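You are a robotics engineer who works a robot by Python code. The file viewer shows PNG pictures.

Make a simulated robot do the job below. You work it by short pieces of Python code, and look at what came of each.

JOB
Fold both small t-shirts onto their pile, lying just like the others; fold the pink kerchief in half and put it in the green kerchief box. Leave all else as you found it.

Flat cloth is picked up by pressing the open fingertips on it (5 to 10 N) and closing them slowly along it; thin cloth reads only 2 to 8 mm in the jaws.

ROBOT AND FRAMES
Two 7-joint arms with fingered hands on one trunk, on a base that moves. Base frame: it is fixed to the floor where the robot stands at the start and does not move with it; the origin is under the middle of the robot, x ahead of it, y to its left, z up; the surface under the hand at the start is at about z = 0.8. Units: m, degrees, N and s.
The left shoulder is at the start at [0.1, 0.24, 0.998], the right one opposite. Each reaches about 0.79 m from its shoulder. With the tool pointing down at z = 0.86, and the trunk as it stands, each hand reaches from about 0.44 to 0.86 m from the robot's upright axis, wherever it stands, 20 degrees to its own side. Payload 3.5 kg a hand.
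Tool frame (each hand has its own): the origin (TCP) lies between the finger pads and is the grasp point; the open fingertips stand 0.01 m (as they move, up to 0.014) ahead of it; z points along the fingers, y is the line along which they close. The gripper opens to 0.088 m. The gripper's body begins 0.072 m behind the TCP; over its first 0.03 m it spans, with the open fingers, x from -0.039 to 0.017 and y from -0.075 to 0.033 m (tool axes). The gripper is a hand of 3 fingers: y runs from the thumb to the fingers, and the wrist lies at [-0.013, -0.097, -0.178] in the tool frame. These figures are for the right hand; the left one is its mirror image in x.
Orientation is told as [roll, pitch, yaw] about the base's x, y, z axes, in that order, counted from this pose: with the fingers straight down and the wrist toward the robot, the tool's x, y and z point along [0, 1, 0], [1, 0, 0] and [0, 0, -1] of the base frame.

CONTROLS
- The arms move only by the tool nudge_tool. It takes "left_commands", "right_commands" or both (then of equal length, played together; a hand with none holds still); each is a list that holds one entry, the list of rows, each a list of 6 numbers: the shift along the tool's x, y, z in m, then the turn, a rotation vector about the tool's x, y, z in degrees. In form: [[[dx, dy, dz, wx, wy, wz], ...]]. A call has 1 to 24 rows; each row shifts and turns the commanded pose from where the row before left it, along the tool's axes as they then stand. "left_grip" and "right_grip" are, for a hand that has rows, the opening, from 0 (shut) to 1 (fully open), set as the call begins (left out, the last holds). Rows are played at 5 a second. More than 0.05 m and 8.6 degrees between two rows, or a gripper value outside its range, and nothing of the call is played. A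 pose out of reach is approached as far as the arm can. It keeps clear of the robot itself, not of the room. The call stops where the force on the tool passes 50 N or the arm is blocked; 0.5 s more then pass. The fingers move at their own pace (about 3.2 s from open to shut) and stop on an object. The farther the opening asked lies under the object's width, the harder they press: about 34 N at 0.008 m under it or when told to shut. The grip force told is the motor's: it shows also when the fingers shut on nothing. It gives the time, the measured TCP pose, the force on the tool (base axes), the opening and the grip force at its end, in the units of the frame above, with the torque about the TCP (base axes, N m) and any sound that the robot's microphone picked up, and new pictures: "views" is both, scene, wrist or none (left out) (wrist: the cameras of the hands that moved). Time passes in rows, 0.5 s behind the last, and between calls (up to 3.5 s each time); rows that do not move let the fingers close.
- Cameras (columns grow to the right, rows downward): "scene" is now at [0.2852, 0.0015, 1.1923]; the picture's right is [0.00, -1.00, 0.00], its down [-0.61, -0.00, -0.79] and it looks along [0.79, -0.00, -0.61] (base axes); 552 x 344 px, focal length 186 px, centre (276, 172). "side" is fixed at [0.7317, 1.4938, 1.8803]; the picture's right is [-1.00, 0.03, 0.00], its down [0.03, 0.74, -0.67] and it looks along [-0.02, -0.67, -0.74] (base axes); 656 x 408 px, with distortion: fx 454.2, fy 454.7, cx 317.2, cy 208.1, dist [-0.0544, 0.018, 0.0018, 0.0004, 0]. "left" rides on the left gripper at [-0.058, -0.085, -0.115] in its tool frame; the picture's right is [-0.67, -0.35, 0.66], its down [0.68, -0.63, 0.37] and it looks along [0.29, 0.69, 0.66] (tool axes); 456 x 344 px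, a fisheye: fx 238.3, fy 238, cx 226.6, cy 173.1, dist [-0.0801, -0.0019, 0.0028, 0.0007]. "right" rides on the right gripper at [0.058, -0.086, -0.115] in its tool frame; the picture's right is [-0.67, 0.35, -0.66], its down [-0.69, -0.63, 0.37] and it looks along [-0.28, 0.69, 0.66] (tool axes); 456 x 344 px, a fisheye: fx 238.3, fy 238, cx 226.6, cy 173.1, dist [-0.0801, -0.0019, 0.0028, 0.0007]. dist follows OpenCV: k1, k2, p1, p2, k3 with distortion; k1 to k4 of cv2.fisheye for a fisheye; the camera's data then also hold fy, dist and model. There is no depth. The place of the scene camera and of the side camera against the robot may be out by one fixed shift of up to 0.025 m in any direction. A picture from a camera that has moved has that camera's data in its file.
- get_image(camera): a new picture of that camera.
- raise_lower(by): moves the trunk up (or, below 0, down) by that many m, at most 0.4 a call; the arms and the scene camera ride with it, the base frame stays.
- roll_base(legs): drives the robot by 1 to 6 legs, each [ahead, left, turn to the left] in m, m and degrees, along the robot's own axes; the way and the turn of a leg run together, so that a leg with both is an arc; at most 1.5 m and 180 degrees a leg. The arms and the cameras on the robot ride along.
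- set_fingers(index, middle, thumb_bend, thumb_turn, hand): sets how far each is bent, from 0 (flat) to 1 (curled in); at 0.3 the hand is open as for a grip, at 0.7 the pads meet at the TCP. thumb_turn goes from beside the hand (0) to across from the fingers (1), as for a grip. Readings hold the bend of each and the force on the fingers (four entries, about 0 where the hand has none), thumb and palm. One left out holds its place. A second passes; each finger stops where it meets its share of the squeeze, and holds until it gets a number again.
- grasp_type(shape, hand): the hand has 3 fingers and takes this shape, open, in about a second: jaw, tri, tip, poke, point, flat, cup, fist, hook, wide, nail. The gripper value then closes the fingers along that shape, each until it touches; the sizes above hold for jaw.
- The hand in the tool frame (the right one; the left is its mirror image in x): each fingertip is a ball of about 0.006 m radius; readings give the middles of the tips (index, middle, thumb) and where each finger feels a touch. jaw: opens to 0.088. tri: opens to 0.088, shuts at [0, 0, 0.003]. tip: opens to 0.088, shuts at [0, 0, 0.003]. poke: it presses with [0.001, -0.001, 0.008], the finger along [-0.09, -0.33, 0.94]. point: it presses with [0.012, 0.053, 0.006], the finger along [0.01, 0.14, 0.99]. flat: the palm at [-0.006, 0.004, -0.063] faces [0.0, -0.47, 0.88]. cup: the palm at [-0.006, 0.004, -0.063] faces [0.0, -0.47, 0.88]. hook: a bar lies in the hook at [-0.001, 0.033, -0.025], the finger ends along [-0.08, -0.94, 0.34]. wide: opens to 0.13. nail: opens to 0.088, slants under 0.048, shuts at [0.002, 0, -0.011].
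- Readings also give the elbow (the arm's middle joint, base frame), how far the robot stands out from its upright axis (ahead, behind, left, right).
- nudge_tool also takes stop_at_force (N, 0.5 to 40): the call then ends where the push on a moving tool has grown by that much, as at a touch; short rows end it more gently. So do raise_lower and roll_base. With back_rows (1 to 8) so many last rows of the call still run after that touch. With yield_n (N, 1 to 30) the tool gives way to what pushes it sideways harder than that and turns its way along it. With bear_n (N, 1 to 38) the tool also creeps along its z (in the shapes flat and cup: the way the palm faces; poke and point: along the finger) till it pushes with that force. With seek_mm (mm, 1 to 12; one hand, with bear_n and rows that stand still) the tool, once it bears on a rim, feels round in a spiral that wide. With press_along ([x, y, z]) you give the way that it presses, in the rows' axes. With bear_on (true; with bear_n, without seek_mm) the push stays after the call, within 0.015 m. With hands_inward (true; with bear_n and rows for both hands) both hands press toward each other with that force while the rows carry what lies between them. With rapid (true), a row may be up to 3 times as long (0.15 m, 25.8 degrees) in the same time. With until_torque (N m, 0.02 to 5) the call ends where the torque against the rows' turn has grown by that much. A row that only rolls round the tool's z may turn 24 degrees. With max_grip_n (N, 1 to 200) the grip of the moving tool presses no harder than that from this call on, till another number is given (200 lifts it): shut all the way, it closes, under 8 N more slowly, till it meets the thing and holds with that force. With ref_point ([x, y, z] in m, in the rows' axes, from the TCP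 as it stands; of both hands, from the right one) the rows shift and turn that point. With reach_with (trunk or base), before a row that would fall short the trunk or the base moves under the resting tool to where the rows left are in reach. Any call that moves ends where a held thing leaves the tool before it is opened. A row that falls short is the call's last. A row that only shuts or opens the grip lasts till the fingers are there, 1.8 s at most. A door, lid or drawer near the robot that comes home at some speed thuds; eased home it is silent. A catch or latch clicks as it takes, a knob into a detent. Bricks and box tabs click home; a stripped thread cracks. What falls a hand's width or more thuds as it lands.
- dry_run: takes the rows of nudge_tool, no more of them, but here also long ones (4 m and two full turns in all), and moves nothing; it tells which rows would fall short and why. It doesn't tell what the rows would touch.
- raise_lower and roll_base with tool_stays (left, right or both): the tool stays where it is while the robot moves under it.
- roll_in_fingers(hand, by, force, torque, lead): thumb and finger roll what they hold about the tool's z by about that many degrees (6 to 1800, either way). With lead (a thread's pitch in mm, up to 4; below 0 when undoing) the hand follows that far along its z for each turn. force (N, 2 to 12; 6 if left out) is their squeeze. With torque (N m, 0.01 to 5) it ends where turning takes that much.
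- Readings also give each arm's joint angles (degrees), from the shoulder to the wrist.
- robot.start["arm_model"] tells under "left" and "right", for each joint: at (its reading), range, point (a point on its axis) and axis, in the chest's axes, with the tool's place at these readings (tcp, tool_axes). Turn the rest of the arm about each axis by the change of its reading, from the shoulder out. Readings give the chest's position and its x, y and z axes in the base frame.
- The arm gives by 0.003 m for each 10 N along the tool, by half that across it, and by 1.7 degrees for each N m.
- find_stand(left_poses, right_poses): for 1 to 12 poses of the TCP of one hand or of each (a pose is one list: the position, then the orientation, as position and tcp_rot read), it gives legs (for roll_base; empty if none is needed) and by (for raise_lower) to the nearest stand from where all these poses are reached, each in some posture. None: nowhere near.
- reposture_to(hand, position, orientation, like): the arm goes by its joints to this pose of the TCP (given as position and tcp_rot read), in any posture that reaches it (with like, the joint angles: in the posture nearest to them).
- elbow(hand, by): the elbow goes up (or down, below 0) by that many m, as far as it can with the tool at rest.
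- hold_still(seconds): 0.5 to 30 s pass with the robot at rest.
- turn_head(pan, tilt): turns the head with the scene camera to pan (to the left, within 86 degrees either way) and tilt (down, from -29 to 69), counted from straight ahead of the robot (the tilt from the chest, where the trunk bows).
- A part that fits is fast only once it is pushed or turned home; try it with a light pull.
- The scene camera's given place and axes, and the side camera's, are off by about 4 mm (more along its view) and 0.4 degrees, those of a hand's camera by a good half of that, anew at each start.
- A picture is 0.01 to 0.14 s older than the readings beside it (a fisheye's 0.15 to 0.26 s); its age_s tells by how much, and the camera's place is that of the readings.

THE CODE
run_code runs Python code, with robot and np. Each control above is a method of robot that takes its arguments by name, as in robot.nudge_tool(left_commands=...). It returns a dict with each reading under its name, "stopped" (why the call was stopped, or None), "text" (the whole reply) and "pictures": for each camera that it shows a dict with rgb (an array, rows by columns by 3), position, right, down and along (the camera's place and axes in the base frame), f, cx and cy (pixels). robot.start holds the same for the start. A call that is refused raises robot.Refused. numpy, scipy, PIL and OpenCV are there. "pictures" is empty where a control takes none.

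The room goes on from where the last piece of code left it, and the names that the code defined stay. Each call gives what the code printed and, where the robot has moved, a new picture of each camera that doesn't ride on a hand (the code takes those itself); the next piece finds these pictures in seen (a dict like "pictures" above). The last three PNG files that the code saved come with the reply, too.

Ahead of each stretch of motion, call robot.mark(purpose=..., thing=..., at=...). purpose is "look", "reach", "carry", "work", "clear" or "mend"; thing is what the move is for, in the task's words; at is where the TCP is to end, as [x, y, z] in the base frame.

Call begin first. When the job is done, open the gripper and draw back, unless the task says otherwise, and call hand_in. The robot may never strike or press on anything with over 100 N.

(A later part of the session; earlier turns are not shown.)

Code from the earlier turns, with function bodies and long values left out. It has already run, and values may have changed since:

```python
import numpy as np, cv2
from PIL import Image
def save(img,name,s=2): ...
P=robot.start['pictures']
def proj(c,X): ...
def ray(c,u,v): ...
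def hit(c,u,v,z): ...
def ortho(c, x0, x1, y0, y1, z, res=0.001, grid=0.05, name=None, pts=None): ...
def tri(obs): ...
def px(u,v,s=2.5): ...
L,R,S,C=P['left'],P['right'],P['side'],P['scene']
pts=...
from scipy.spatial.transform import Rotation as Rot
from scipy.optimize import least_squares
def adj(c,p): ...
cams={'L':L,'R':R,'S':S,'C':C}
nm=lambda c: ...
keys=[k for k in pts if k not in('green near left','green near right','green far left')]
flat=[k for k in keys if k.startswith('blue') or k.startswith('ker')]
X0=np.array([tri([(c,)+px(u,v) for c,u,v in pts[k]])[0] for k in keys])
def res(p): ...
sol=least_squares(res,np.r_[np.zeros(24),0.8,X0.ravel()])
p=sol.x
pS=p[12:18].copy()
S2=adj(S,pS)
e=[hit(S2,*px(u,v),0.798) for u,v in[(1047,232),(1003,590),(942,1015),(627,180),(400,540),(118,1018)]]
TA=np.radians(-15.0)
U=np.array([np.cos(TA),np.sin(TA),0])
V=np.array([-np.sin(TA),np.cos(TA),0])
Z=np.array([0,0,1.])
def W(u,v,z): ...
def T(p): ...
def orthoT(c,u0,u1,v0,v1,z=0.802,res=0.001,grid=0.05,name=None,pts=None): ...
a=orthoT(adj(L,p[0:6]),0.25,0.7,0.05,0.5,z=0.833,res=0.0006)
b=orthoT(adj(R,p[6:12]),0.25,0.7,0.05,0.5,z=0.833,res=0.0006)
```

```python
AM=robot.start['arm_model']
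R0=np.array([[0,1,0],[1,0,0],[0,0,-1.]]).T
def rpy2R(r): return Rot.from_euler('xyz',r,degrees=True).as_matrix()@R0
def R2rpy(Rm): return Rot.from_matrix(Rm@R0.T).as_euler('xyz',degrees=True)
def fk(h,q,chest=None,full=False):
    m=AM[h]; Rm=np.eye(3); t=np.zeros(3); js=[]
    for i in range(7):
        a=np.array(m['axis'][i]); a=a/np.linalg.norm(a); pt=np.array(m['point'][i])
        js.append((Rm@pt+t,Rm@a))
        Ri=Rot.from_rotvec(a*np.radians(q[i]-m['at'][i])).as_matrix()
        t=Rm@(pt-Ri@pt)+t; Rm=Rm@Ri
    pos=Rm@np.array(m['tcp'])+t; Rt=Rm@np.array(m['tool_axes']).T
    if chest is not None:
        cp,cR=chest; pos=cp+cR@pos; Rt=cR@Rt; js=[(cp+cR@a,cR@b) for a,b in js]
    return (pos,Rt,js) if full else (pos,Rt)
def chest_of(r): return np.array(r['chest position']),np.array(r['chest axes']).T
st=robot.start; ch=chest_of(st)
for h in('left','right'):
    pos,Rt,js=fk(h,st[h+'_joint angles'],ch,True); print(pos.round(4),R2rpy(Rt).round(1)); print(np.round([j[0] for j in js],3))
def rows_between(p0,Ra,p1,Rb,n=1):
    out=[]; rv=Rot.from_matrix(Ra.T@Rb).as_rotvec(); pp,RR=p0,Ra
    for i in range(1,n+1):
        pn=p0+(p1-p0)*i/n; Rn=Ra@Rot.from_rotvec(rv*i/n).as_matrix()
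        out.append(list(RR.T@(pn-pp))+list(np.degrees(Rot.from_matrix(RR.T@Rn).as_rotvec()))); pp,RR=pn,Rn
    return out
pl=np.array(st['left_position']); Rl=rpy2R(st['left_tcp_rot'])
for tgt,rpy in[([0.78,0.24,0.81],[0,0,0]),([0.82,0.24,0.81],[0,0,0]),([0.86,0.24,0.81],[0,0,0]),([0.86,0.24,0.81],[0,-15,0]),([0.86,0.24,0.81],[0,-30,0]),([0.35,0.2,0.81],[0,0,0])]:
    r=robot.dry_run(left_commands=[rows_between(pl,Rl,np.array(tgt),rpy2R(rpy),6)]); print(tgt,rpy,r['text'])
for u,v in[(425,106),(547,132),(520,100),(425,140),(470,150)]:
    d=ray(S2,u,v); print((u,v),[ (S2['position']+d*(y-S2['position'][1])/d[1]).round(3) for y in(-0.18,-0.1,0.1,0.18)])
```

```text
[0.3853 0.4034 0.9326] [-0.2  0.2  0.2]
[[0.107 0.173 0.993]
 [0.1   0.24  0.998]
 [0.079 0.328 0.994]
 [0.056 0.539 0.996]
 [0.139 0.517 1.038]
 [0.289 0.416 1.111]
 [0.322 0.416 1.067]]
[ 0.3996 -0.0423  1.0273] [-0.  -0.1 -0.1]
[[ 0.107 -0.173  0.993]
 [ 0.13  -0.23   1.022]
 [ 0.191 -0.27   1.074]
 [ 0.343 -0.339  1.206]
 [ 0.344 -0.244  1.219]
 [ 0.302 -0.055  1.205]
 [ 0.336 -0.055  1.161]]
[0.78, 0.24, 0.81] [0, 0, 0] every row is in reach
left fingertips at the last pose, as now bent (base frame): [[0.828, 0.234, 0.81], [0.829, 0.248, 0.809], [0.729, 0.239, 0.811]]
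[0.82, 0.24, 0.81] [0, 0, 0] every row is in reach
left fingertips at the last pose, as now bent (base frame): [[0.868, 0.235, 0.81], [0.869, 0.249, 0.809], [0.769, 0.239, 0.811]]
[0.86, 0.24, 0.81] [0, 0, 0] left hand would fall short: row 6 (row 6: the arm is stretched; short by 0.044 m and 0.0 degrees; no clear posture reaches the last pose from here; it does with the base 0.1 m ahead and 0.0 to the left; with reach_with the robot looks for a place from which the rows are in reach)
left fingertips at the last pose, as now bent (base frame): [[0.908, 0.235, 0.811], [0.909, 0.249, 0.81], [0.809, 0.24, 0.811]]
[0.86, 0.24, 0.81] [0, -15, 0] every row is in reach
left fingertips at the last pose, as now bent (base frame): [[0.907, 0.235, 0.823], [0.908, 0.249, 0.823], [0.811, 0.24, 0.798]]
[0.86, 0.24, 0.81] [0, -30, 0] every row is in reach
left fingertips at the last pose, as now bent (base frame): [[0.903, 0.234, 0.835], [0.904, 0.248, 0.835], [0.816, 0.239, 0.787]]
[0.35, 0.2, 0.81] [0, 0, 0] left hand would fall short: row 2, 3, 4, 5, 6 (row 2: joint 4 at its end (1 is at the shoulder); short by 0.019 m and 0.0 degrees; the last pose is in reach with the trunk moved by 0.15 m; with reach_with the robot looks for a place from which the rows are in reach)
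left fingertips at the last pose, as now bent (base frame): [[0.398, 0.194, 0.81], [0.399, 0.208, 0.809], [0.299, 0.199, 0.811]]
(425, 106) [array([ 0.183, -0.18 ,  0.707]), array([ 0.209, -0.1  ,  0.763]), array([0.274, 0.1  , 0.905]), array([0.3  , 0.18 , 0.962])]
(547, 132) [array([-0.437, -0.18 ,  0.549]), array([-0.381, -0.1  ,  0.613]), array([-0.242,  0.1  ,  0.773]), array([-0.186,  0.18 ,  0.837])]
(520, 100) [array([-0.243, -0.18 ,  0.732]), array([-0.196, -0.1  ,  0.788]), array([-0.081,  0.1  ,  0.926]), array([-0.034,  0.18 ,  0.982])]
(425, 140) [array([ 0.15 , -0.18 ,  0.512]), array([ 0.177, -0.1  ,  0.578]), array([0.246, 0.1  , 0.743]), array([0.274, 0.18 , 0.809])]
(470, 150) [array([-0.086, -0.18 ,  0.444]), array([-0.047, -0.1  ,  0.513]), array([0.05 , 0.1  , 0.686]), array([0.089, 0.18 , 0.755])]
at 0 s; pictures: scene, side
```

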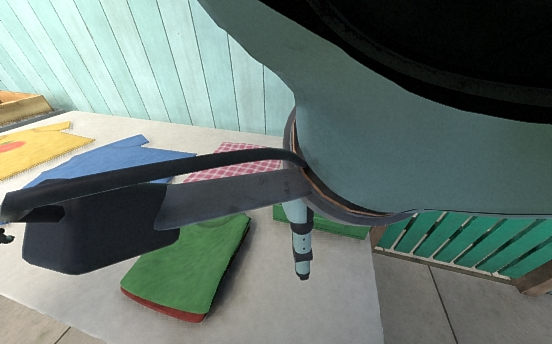

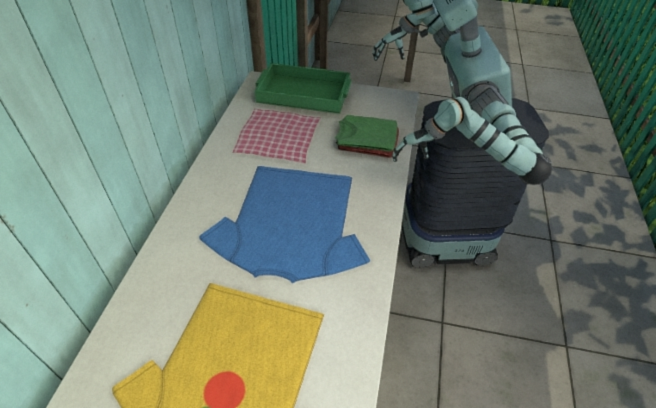

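```python
print('leg',T(hit(L,*px(524,768),0.0)).round(3),T(hit(L,*px(275,788),0.0)).round(3))
from scipy.interpolate import CubicSpline, PchipInterpolator
from scipy.spatial.transform import Slerp
last=robot.start
RT=Rot.from_euler('z',TA).as_matrix()
def OR(yaw=0,pitch=0,roll=0):
    # table-frame orientation: own pitch (+ = fingers back toward wrist side), roll, then yaw
    return RT@rpy2R([roll,pitch,yaw])
def pose(h,r=None):
    r=r or last
    return np.array(r[h+'_position']),rpy2R(r[h+'_tcp_rot'])
def rep(r):
    global last
    if 'left_position' in r: last=r
    print('t',r.get('time_s'),'stopped:',r['stopped'])
    for h in('left','right'):
        p_,R_=pose(h,r)
        print(' ',h,'uvz',T(p_).round(4),'rpy',R2rpy(RT.T@R_).round(1),'F',r[h+'_force'],'w',r[h+'_width'],'gf',r[h+'_gripper_force'],'ff',r[h+'_finger forces'],'q',r[h+'_joint angles'],'elb',T(np.array(r[h+'_elbow'])).round(2))
    x,y,hd=r['robot x, y, heading']; print('  base uv',T(np.array([x,y,0]))[:2].round(4),'head',round(hd+15,1),'chest',T(np.array(r['chest position'])).round(3),r['trunk travel left (down, up)'])
    for ln in r['text'].split('\n'):
        if not any(ln.startswith(k) for k in('time_s','left_','right_','trunk','robot x','stands','chest','head pan')): print('  >',ln)
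    return r
def to_rows(p0,Ra,seq):
    out=[]
    for pn,Rn in seq:
        out.append([float(x) for x in list(Ra.T@(pn-p0))+list(np.degrees(Rot.from_matrix(Ra.T@Rn).as_rotvec()))]); p0,Ra=pn,Rn
    return out
def path(h,wps,n,ease=True,start=None):
    # wps: list of (uvz, R or None[, t]); smooth curve through them
    p0,Ra=start or pose(h); Ps=[p0]; Rs=[Ra]
    for w in wps:
        Ps.append(W(*w[0])); Rs.append(Rs[-1] if w[1] is None else w[1])
    Ps=np.array(Ps)
    if len(wps[0])>2: t=np.r_[0,[w[2] for w in wps]]
    else:
        d=[max(np.linalg.norm(Ps[i+1]-Ps[i]),np.linalg.norm(Rot.from_matrix(Rs[i].T@Rs[i+1]).as_rotvec())*0.33,1e-4) for i in range(len(wps))]
        t=np.r_[0,np.cumsum(d)]
    t=t/t[-1]; s=np.arange(1,n+1)/n
    if ease: s=0.5*s+0.5*(1-np.cos(np.pi*s))/2
    s=np.clip(s,0,1)
    f=PchipInterpolator(t,T(Ps)); sl=Slerp(t,Rot.from_matrix(Rs))
    return [(W(*f(x)),sl(x).as_matrix()) for x in s]
def mk(left=None,right=None,n=12,ease=True):
    kw={}
    for h,w in(('left',left),('right',right)):
        if w is not None:
            rows=to_rows(*pose(h),path(h,w,n,ease)); kw[h+'_commands']=[rows]
            a=np.array(rows); ms,mr=np.linalg.norm(a[:,:3],axis=1).max(),np.linalg.norm(a[:,3:],axis=1).max()
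            if ms>0.0495 or mr>8.5: print('TOO FAST',h,ms,mr)
    return kw
def dry(left=None,right=None,n=12,ease=True):
    t=robot.dry_run(**mk(left,right,n,ease))['text']; print('\n'.join(l for l in t.split('\n') if 'fingertips at' not in l)); return t.startswith('every row')
def go(left=None,right=None,n=12,ease=True,**kw):
    return rep(robot.nudge_tool(**mk(left,right,n,ease),**kw))
def leg_to(u,v,hd):
    x,y,h0=last['robot x, y, heading']; D=W(u,v,0)[:2]-[x,y]; th=np.radians(hd-15-h0)
    a=np.radians(h0)+th/2; k=np.sinc(th/2/np.pi)
    return [float((np.cos(a)*D[0]+np.sin(a)*D[1])/k),float((-np.sin(a)*D[0]+np.cos(a)*D[1])/k),float(np.degrees(th))]
def cam(name):
    r=robot.get_image(camera=name); c=r['pictures'][name]
    return adj(c,pS) if name=='side' else c
def shirt_frame(hem,col):
    hem=np.array(hem); a=np.array(col)-hem; a/=np.linalg.norm(a); b=np.array([a[1],-a[0]])
    return lambda s,w,z=0.8:(*(hem+s*a+w*b),z)
B=shirt_frame((0.619,0.5025),(0.594,0.9575))
print(np.round([B(0,0.1675),B(0,-0.1675),B(0.342,0.264),B(0.342,-0.264),B(0.248,0.208),B(0.248,-0.208)],3))
print(leg_to(-0.09,0.64,0))
```

```text
leg [0.316 1.44  0.   ] [0.318 3.089 0.   ]
[[0.786 0.512 0.8  ]
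 [0.452 0.493 0.8  ]
 [0.864 0.858 0.8  ]
 [0.337 0.83  0.8  ]
 [0.813 0.762 0.8  ]
 [0.398 0.739 0.8  ]]
[-0.006173026578431915, 0.6475106492528547, -15.1]
at 0 s; pictures: none, as the robot has not moved
```

```python
robot.mark(purpose='reach',thing='blue t-shirt',at=[float(x) for x in W(0.30,1.02,0.93)])
r=rep(robot.roll_base(legs=[leg_to(-0.10,0.62,0)]))
cl,cr,cs=cam('left'),cam('right'),cam('scene')
save(np.hstack([cl['rgb'],cr['rgb']]),'h.png',1.8)
a=orthoT(cl,0.25,0.95,0.45,1.5,res=0.0012); b=orthoT(cr,0.25,0.95,0.45,1.05,res=0.0012)
Image.fromarray(np.hstack([a,b])).save('o.png')
```

```text
t 3.9 stopped: None
  left uvz [0.2774 1.0268 0.9294] rpy [-0.5  0.4  1. ] F [-1.4, -1.7, 0.1] w 0.0877 gf 0.2 ff [0.0, 0.0, 0.0, 0.1, 0.0, 0.1] q [-26.1, 80.5, 71.8, 134.0, 117.8, -96.4, 61.0] elb [-0.06  1.16  1.  ]
  right uvz [0.2986 0.5819 1.0243] rpy [-0.2  0.1  0.9] F [-1.2, -1.9, -1.1] w 0.0877 gf 0.0 ff [0.0, 0.1, 0.0, 0.0, 0.0, 0.0] q [143.0, 58.1, -72.5, 128.6, -121.5, 115.4, -115.9] elb [0.24 0.28 1.21]
  base uv [-0.1046  0.6162] head 1.0 chest [-0.032  0.619  1.005] [-0.097, 0.358]
at 4 s; pictures: scene, side, h.png, o.png
```

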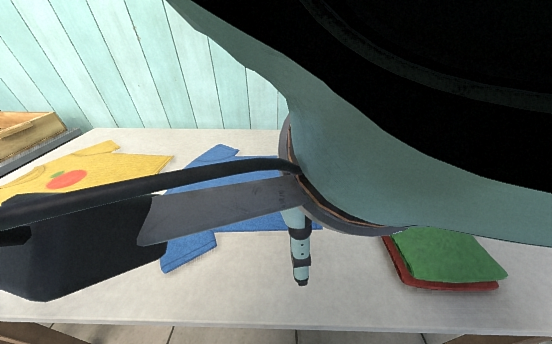

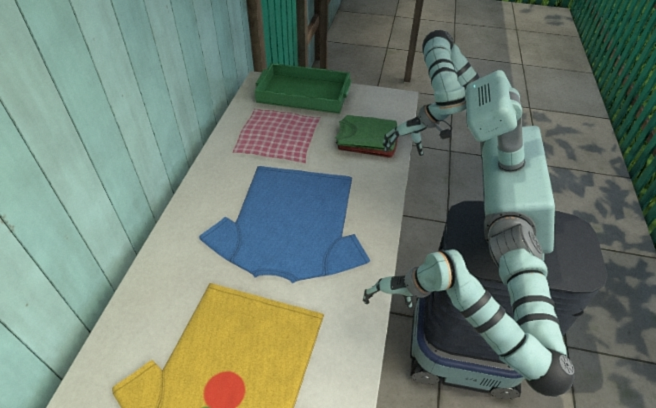

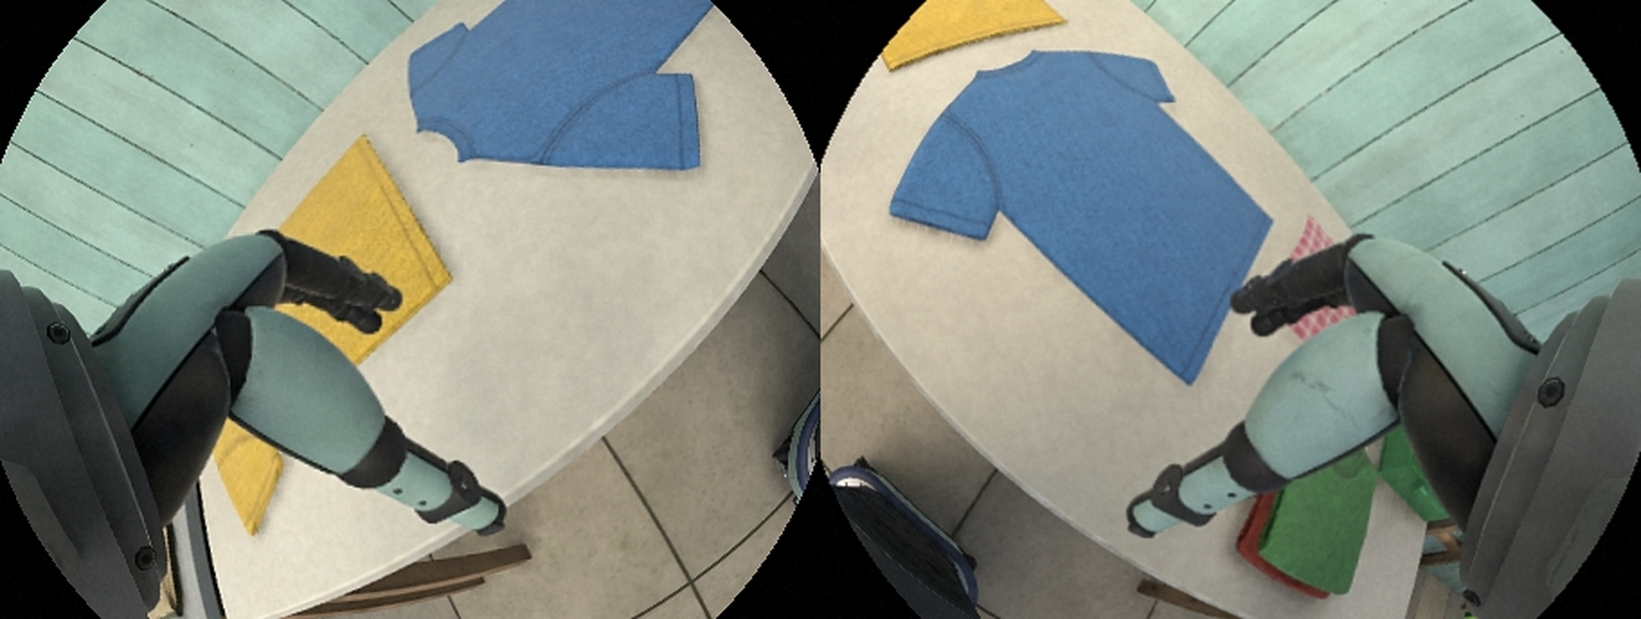

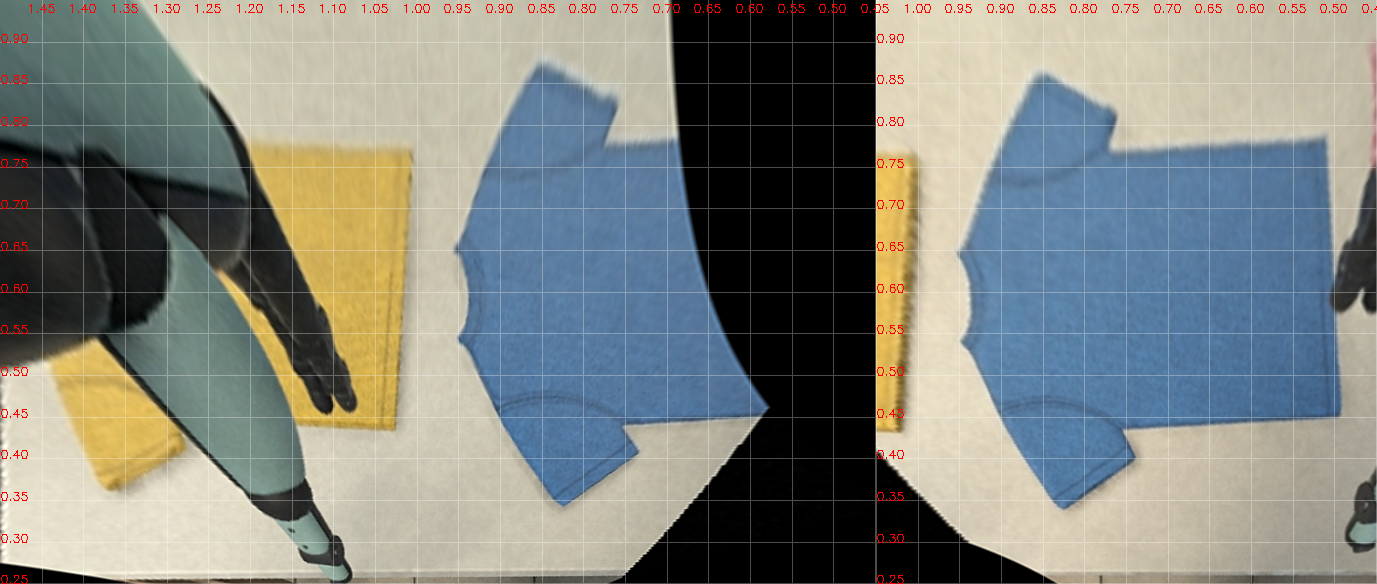

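```python
B=shirt_frame((0.618,0.500),(0.5935,0.949))
wl=[((0.345,0.93,0.90),OR(-3)),((0.374,0.818,0.828),OR(-5))]
wr=[((0.43,0.53,0.93),OR(2)),((0.478,0.513,0.828),OR(3))]
if dry(wl,wr,10):
    robot.mark(purpose='reach',thing='blue t-shirt, near sleeve and hem corner',at=[float(x) for x in W(0.374,0.818,0.81)])
    r=go(wl,wr,10,left_grip=0.4,right_grip=0.4)
    print(r['left_fingertips'],r['right_fingertips'])
def tips(h,r=None):
    r=r or last; p_,R_=pose(h,r); return np.array([p_+R_@np.array(t) for t in r[h+'_fingertips']])
def hands(z=0.802,half=0.13,name='h.png',res=0.0004):
    cl,cr=cam('left'),cam('right')
    top=cv2.resize(np.hstack([cl['rgb'],cr['rgb']]),None,fx=1.7,fy=1.7,interpolation=cv2.INTER_CUBIC)
    Image.fromarray(top).save(name)
    o=[]
    for h,c in(('left',cl),('right',cr)):
        q=T(pose(h)[0]); q=np.round(q,3)
        im=orthoT(c,q[0]-half,q[0]+half,q[1]-half,q[1]+half,z,res=res,grid=0.025,pts=T(tips(h)))
        o.append(im[:int(2*half/res)-1,:int(2*half/res)-1])
    Image.fromarray(np.hstack(o)).save('o.png')
    return cl,cr
cl,cr=hands()
```

```text
every row is in reach
t 7.0 stopped: None
  left uvz [0.3739 0.8168 0.8281] rpy [ 0.2  0.3 -5.1] F [-1.6, 0.2, -0.4] w 0.0355 gf 0.1 ff [0.0, 0.1, 0.0, 0.1, 0.0, 0.1] q [-34.8, 137.3, 52.0, 133.2, 76.6, -58.6, 105.6] elb [0.16 1.06 1.15]
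  right uvz [0.4776 0.5114 0.8291] rpy [0.  0.1 3.1] F [0.2, -0.1, 0.4] w 0.0349 gf 0.1 ff [0.0, 0.0, 0.0, 0.0, 0.0, 0.0] q [110.9, 62.6, -87.5, 115.6, -144.4, 82.8, -119.3] elb [0.28 0.23 1.07]
  base uv [-0.1045  0.6161] head 1.0 chest [-0.031  0.617  1.005] [-0.097, 0.358]
  > left joints allow a turn about the tool's z of: [30.0, -40.0]
  > right joints allow a turn about the tool's z of: [330.0, -40.0]
[[-0.0051, 0.0241, 0.0024], [0.0092, 0.0235, 0.0037], [0.0005, -0.0233, 0.0024]] [[0.0049, 0.0245, 0.0028], [-0.0093, 0.0242, 0.003], [-0.0001, -0.0236, 0.003]]
at 7 s; pictures: scene, side, h.png, o.png
```

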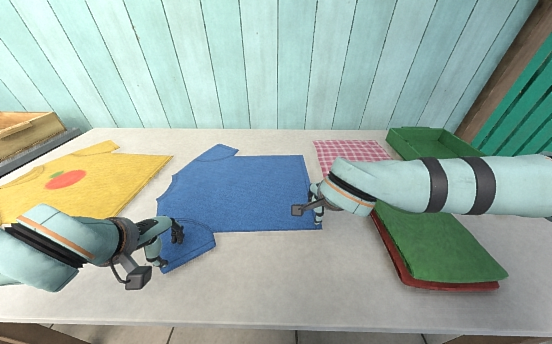

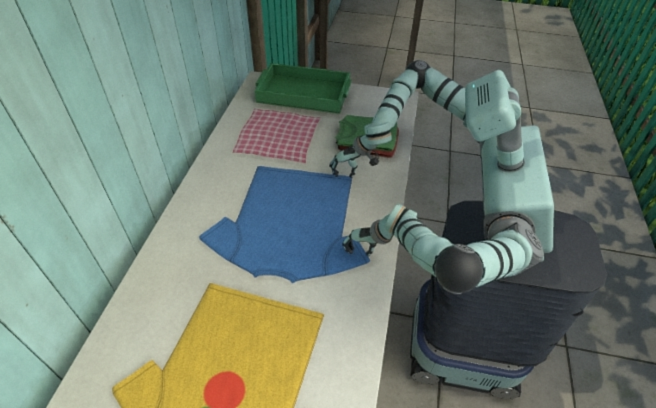

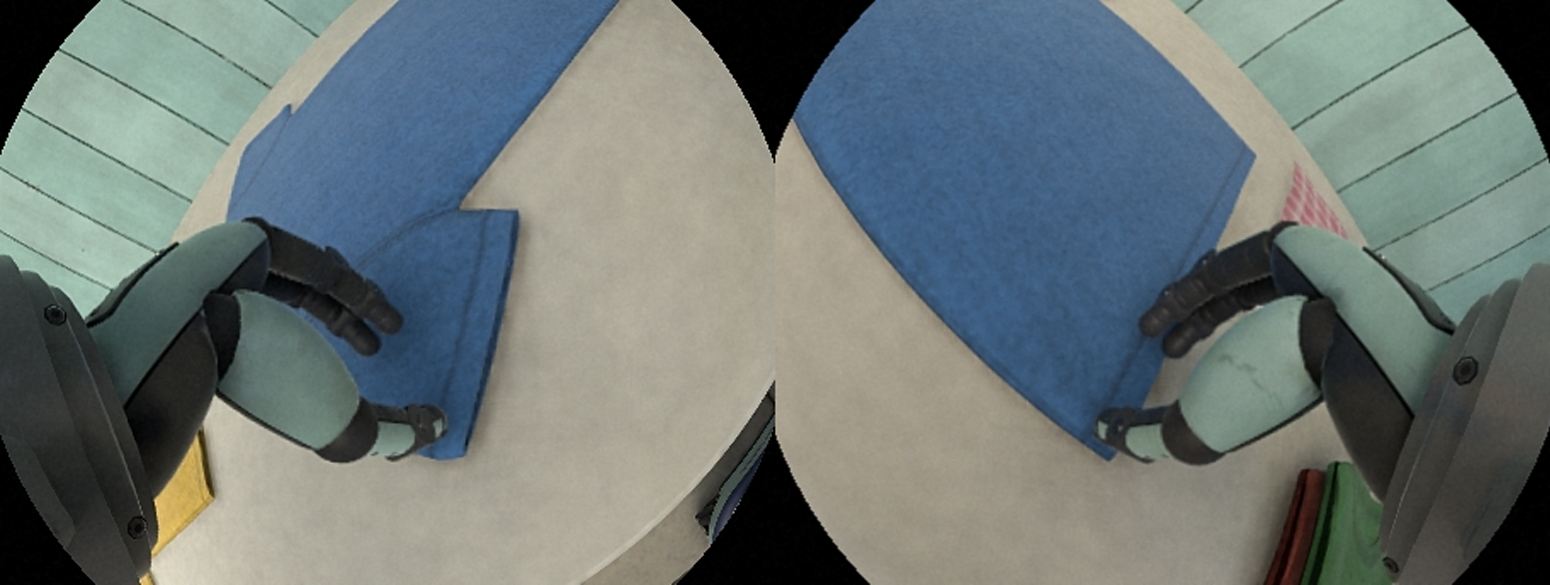

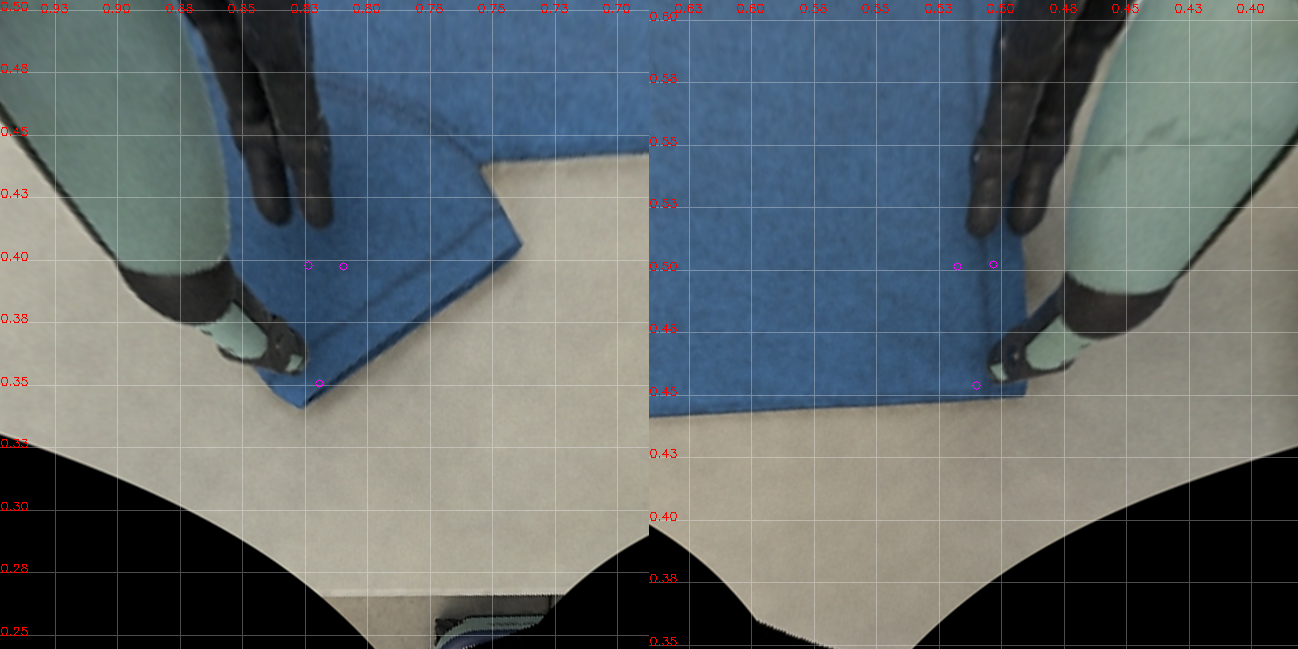

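```python
Z6=[0.,0,0,0,0,0]
def still(n): return [[list(Z6) for _ in range(n)]]
kw=mk([((0.378,0.822,0.816),OR(-5))],[((0.479,0.514,0.816),OR(3))],2)
for k in kw: kw[k][0]+=still(4)[0]
r=rep(robot.nudge_tool(**kw,bear_n=7))
print(T(tips('left')).round(4),T(tips('right')).round(4))
```

```text
t 8.6 stopped: None
  left uvz [0.3776 0.8217 0.8096] rpy [ 0.2 -0.4 -5.1] F [-0.3, -1.6, 9.2] w 0.0358 gf 0.0 ff [0.0, 0.0, 0.0, 0.0, 0.0, 0.0] q [-38.4, 138.3, 50.8, 132.2, 70.0, -56.7, 108.4] elb [0.17 1.06 1.14]
  right uvz [0.4787 0.5143 0.8107] rpy [ 0.  -0.3  3. ] F [1.3, -0.7, 8.4] w 0.0354 gf 0.0 ff [0.0, 0.0, 0.0, 0.0, 0.0, 0.0] q [108.8, 61.1, -88.5, 114.8, -147.3, 81.6, -117.2] elb [0.29 0.23 1.06]
  base uv [-0.1045  0.6161] head 1.0 chest [-0.033  0.617  1.005] [-0.097, 0.358]
  > left joints allow a turn about the tool's z of: [30.0, -40.0]
  > right joints allow a turn about the tool's z of: [330.0, -40.0]
[[0.4012 0.8145 0.8074]
 [0.4018 0.8288 0.8061]
 [0.3544 0.8243 0.807 ]] [[0.5014 0.5198 0.8071]
 [0.5034 0.5063 0.8078]
 [0.4535 0.5137 0.8077]]
at 9 s; pictures: scene, side
```

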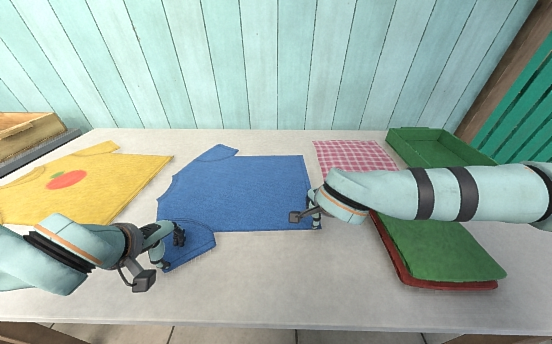

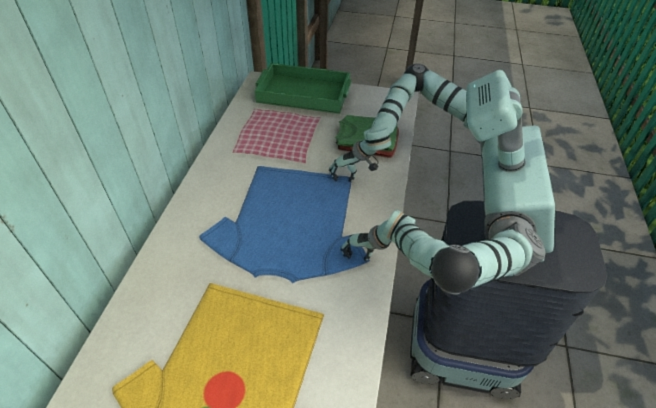

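```python
r=rep(robot.nudge_tool(left_commands=still(8),right_commands=still(8),left_grip=0,right_grip=0,bear_n=7))
print(r['left_fingertips'],r['right_fingertips'])
cl,cr=hands()
```

```text
t 13.4 stopped: None
  left uvz [0.3774 0.8212 0.8104] rpy [-0.1 -0.2 -4.8] F [-1.0, -1.2, 5.5] w 0.0 gf 33.7 ff [0.0, 0.1, 0.0, 0.0, 0.0, 0.0] q [-38.1, 138.3, 50.8, 132.4, 70.5, -56.8, 108.7] elb [0.16 1.06 1.14]
  right uvz [0.4783 0.5143 0.8121] rpy [0.  0.  3.1] F [0.3, -0.3, 7.9] w 0.0 gf 33.5 ff [0.0, 0.1, 0.1, 0.0, 0.1, 0.1] q [109.1, 61.2, -88.4, 114.9, -146.8, 81.8, -117.5] elb [0.29 0.23 1.06]
  base uv [-0.1045  0.6161] head 1.0 chest [-0.032  0.617  1.005] [-0.097, 0.358]
  > left joints allow a turn about the tool's z of: [30.0, -40.0]
  > right joints allow a turn about the tool's z of: [330.0, -40.0]
[[-0.0055, 0.0003, 0.0027], [0.0104, 0.0017, 0.0044], [0.0012, -0.0071, 0.0033]] [[0.0064, 0.0042, 0.0035], [-0.0106, 0.0041, 0.0036], [0.0002, -0.007, 0.004]]
at 14 s; pictures: scene, side, h.png, o.png
```

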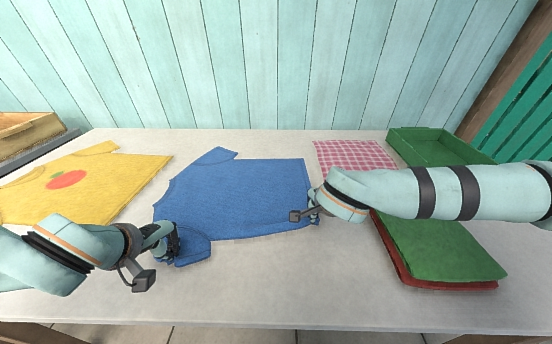

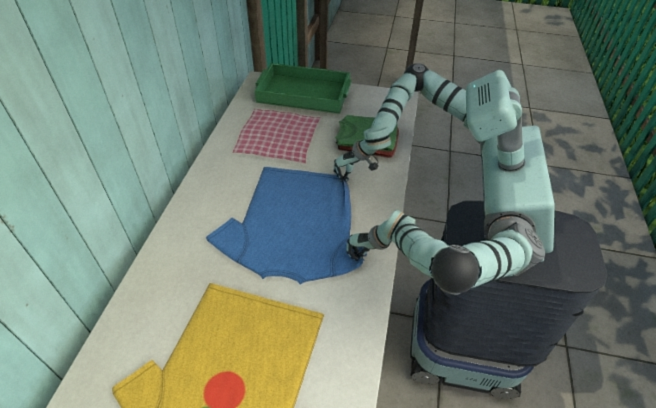

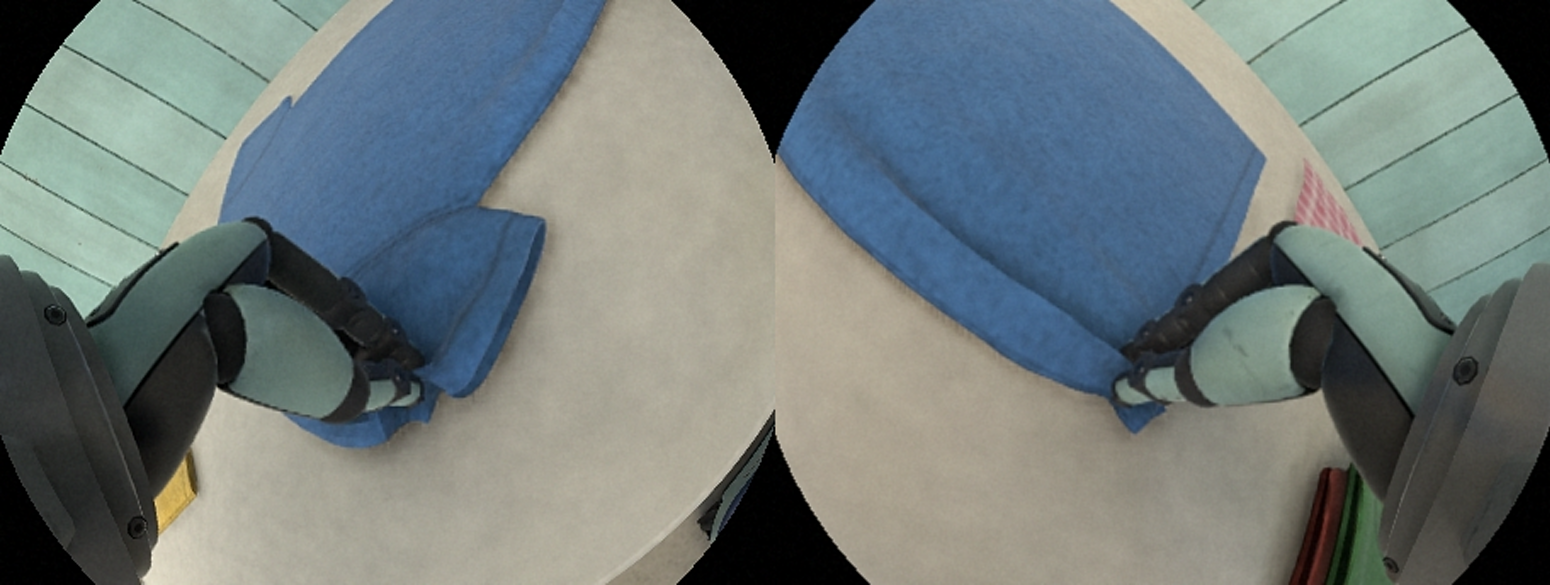

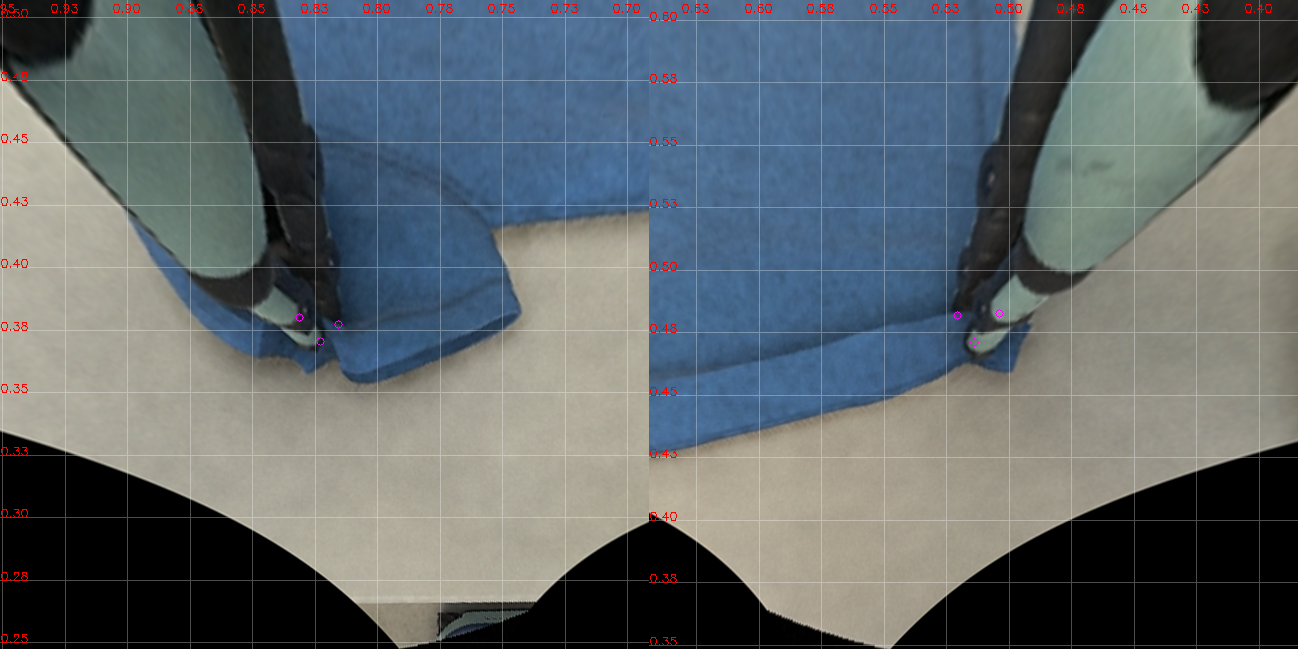

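```python
sd=cam('side'); sc=cam('scene')
a=orthoT(sd,0.28,0.92,0.42,1.02,res=0.0008,pts=np.vstack([T(tips('left')),T(tips('right'))]))
b=orthoT(cr,0.28,0.92,0.42,1.02,res=0.0008)
Image.fromarray(np.hstack([a,b])).save('o.png')
save(np.hstack([cl['rgb'][130:300,150:350],cr['rgb'][130:300,110:310]]),'h.png',4)
```

```text
at 14 s; pictures: o.png, h.png
```

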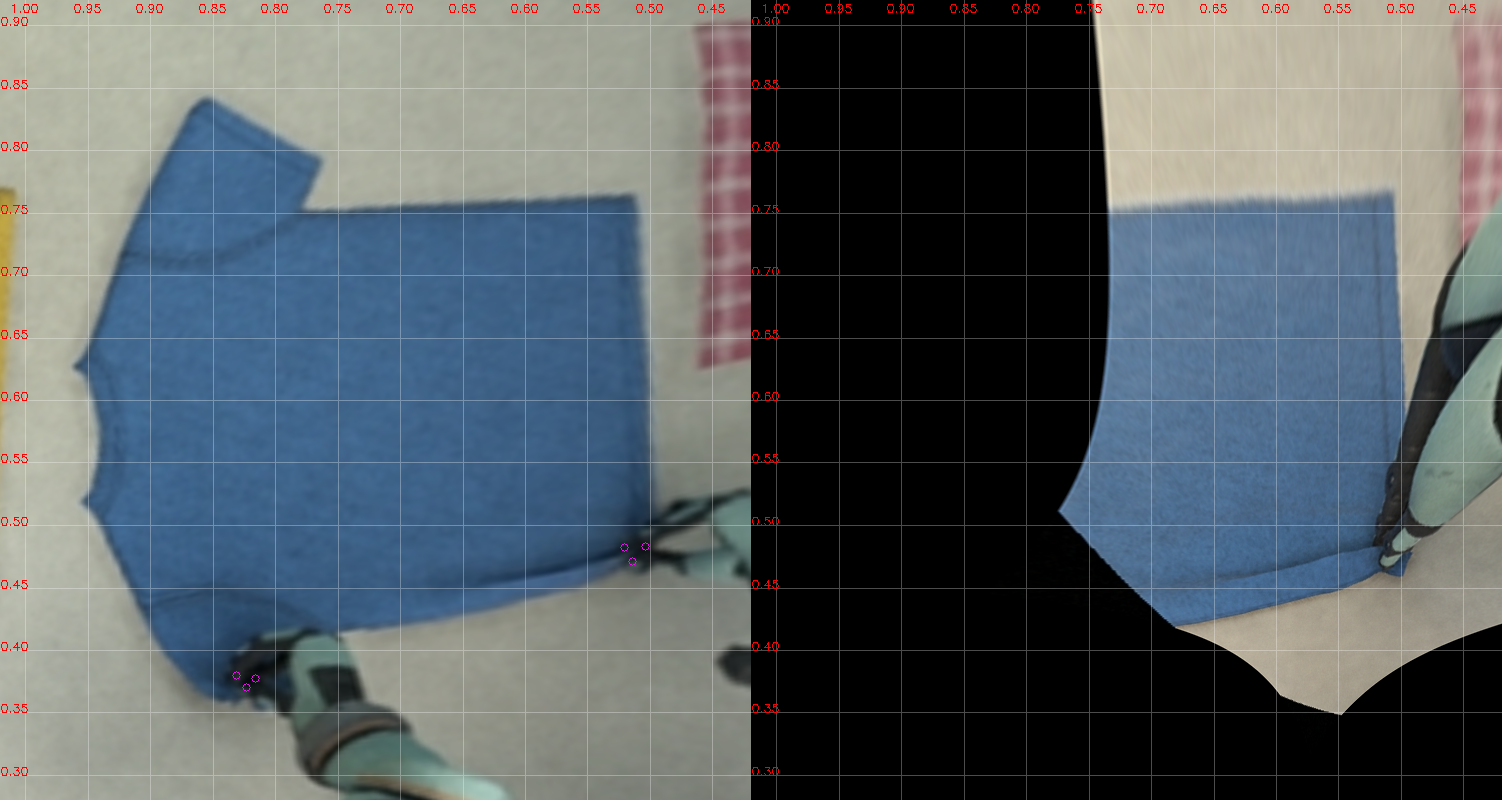

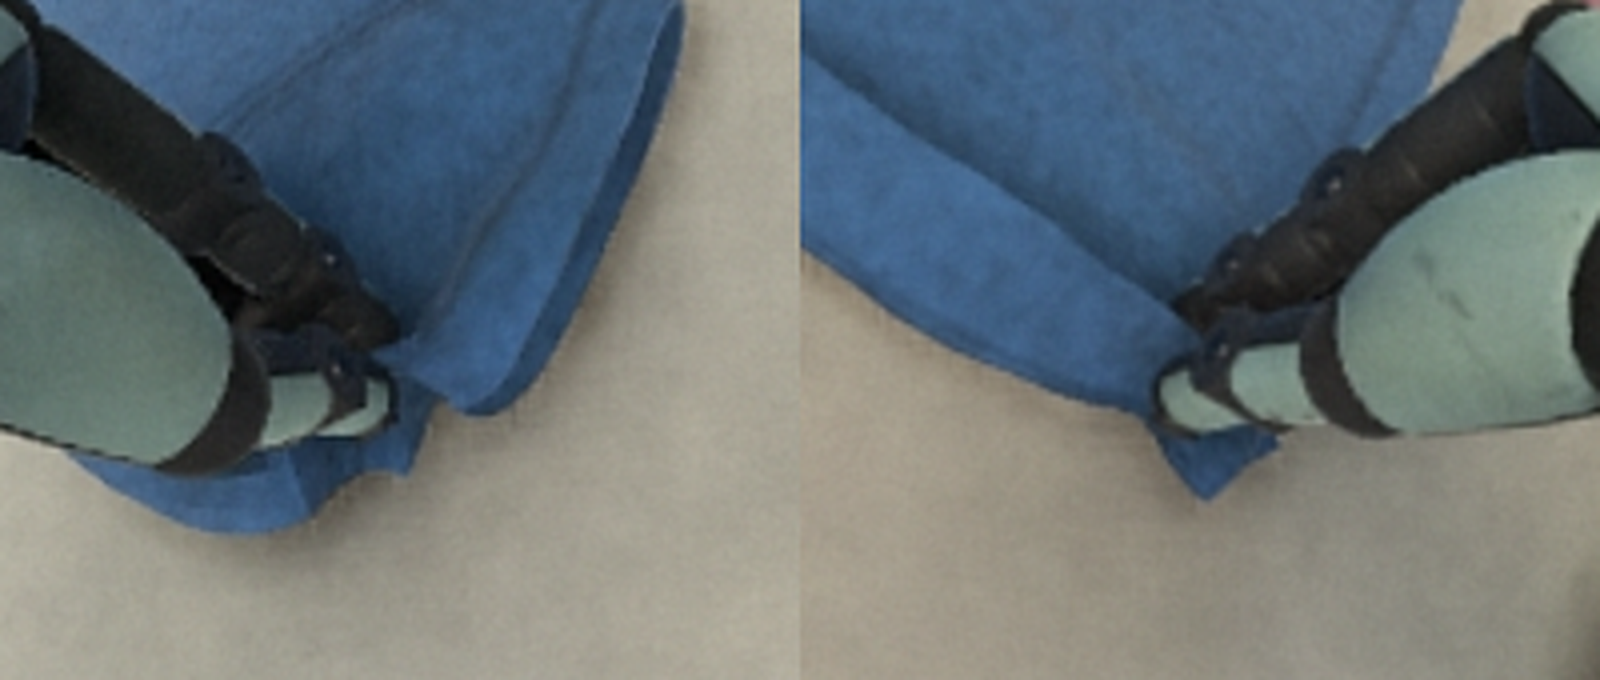

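```python
B=shirt_frame((0.597,0.499),(0.572,0.949))
def arc(F,s,w0,w1,hgt,z0,z1,yaw0,yaw1,p1,m=8,s1=None,roll1=0):
    o=[]; s1=s if s1 is None else s1
    for i in range(1,m+1):
        f=i/m; th=np.pi*f; g=(1-np.cos(th))/2
        o.append((F(s+(s1-s)*g,w0+(w1-w0)*g,z0+(z1-z0)*f+hgt*np.sin(th)),OR(yaw0+(yaw1-yaw0)*f,p1*f,roll1*f),f))
    return o
def sw(F,q):
    o=np.array(F(0,0)[:2]); a=np.array(F(1,0)[:2])-o; b=np.array(F(0,1)[:2])-o; d=np.array(q[:2])-o; return round(d@a,4),round(d@b,4)
sl_,wl_=sw(B,T(pose('left')[0])); sr_,wr_=sw(B,T(pose('right')[0])); print(sl_,wl_,sr_,wr_)
wl=arc(B,sl_,wl_,0.022,0.085,0.811,0.828,-5,3,20)
wr=arc(B,sr_,wr_,-0.052,0.03,0.812,0.826,3,3,35)
if dry(wl,wr,14):
    robot.mark(purpose='work',thing='blue t-shirt, fold the near side in',at=[float(x) for x in W(*wl[-1][0])])
    r=go(wl,wr,14)
    cl,cr=hands()
```

```text
0.3338 -0.2014 0.0219 -0.1177
left hand would fall short: row 8, 9, 10, 11, 12, 13, 14 (row 8: joint 2 at its end (1 is at the shoulder); short by 0.028 m and 2.0 degrees; another posture of the arm reaches the last pose; with reach_with the robot looks for a place from which the rows are in reach)
at 14 s; pictures: scene, side
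```

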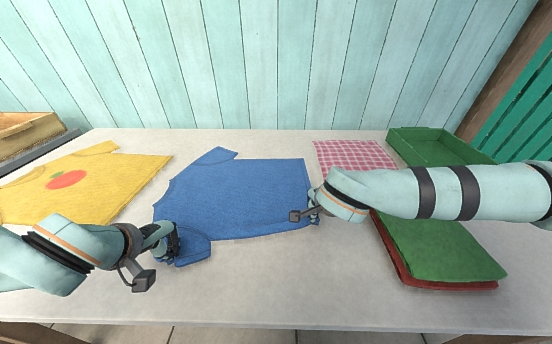

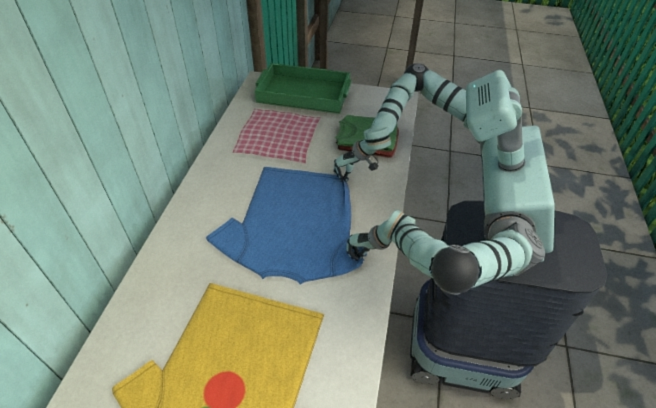

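```python
def in_robot(c,r):
    x,y,hd=r['robot x, y, heading']; Rm=Rot.from_euler('z',-hd,degrees=True).as_matrix(); c=dict(c)
    c['position']=Rm@(c['position']-[x,y,0])
    for k in('right','down','along'): c[k]=Rm@c[k]
    return c
c0=in_robot(S2,robot.start); c1=in_robot(sd,last)
ims=[]
for c,box in((c0,(380,60,600,300)),(c1,(400,170,620,408))):
    im=np.array(Image.fromarray(c['rgb'][box[1]:box[1]+236,box[0]:box[2]]).resize((220*4-80,236*4-86),Image.LANCZOS))
    im=(255*(im/255.)**0.6).astype(np.uint8); s=800/220
    for z,col in((0.70,(255,0,0)),(0.75,(0,255,0))):
        q=proj(c,[[0.2,0.18,z],[0.2,-0.18,z],[-0.2,-0.18,z],[-0.2,0.18,z]])
        q=((q+.5-box[:2])*s-.5).round().astype(np.int32); cv2.polylines(im,[q],True,col,1)
    ims.append(im)
Image.fromarray(np.hstack(ims)).save('o.png')
```

```text
at 14 s; pictures: o.png
```

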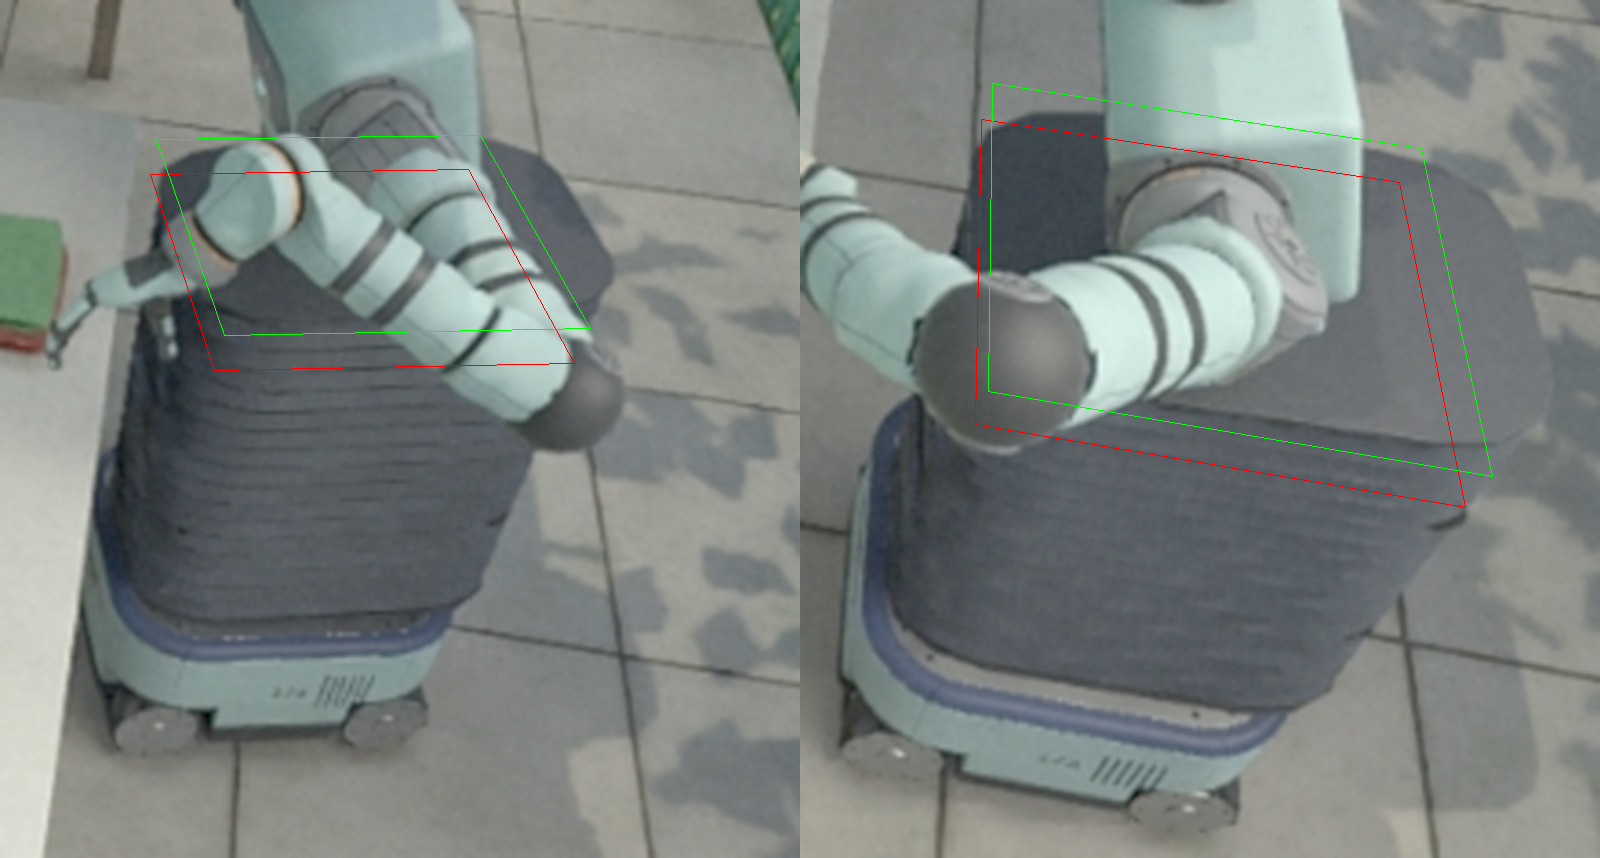

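```python
def sh(wps,du,dv=0): return [((w[0][0]+du,w[0][1]+dv,w[0][2]),w[1]) for w in wps]
def dry_seq(left=None,right=None):
    kw={}
    for h,w in(('left',left),('right',right)):
        if w is not None: kw[h+'_commands']=[to_rows(*pose(h),[(W(*a[0]),a[1]) for a in w])]
    t=robot.dry_run(**kw)['text']; print('\n'.join(l for l in t.split('\n') if 'fingertips at' not in l)); return t.startswith('every row')
for p1 in(20,10,0):
    wl=arc(B,sl_,wl_,0.022,0.085,0.811,0.828,-5,3,p1)
    wr=arc(B,sr_,wr_,-0.052,0.03,0.812,0.826,3,3,50)
    print(p1); dry_seq(wl[:4]+sh(wl[3:],-0.115),wr[:4]+sh(wr[3:],-0.115))
```

```text
20
left hand would fall short: row 8, 9 (row 8: joint 1, 2 at its end (1 is at the shoulder); short by 0.009 m and 1.0 degrees; another posture of the arm reaches the last pose; with reach_with the robot looks for a place from which the rows are in reach)
10
every row is in reach
0
every row is in reach
at 14 s; pictures: scene, side
```

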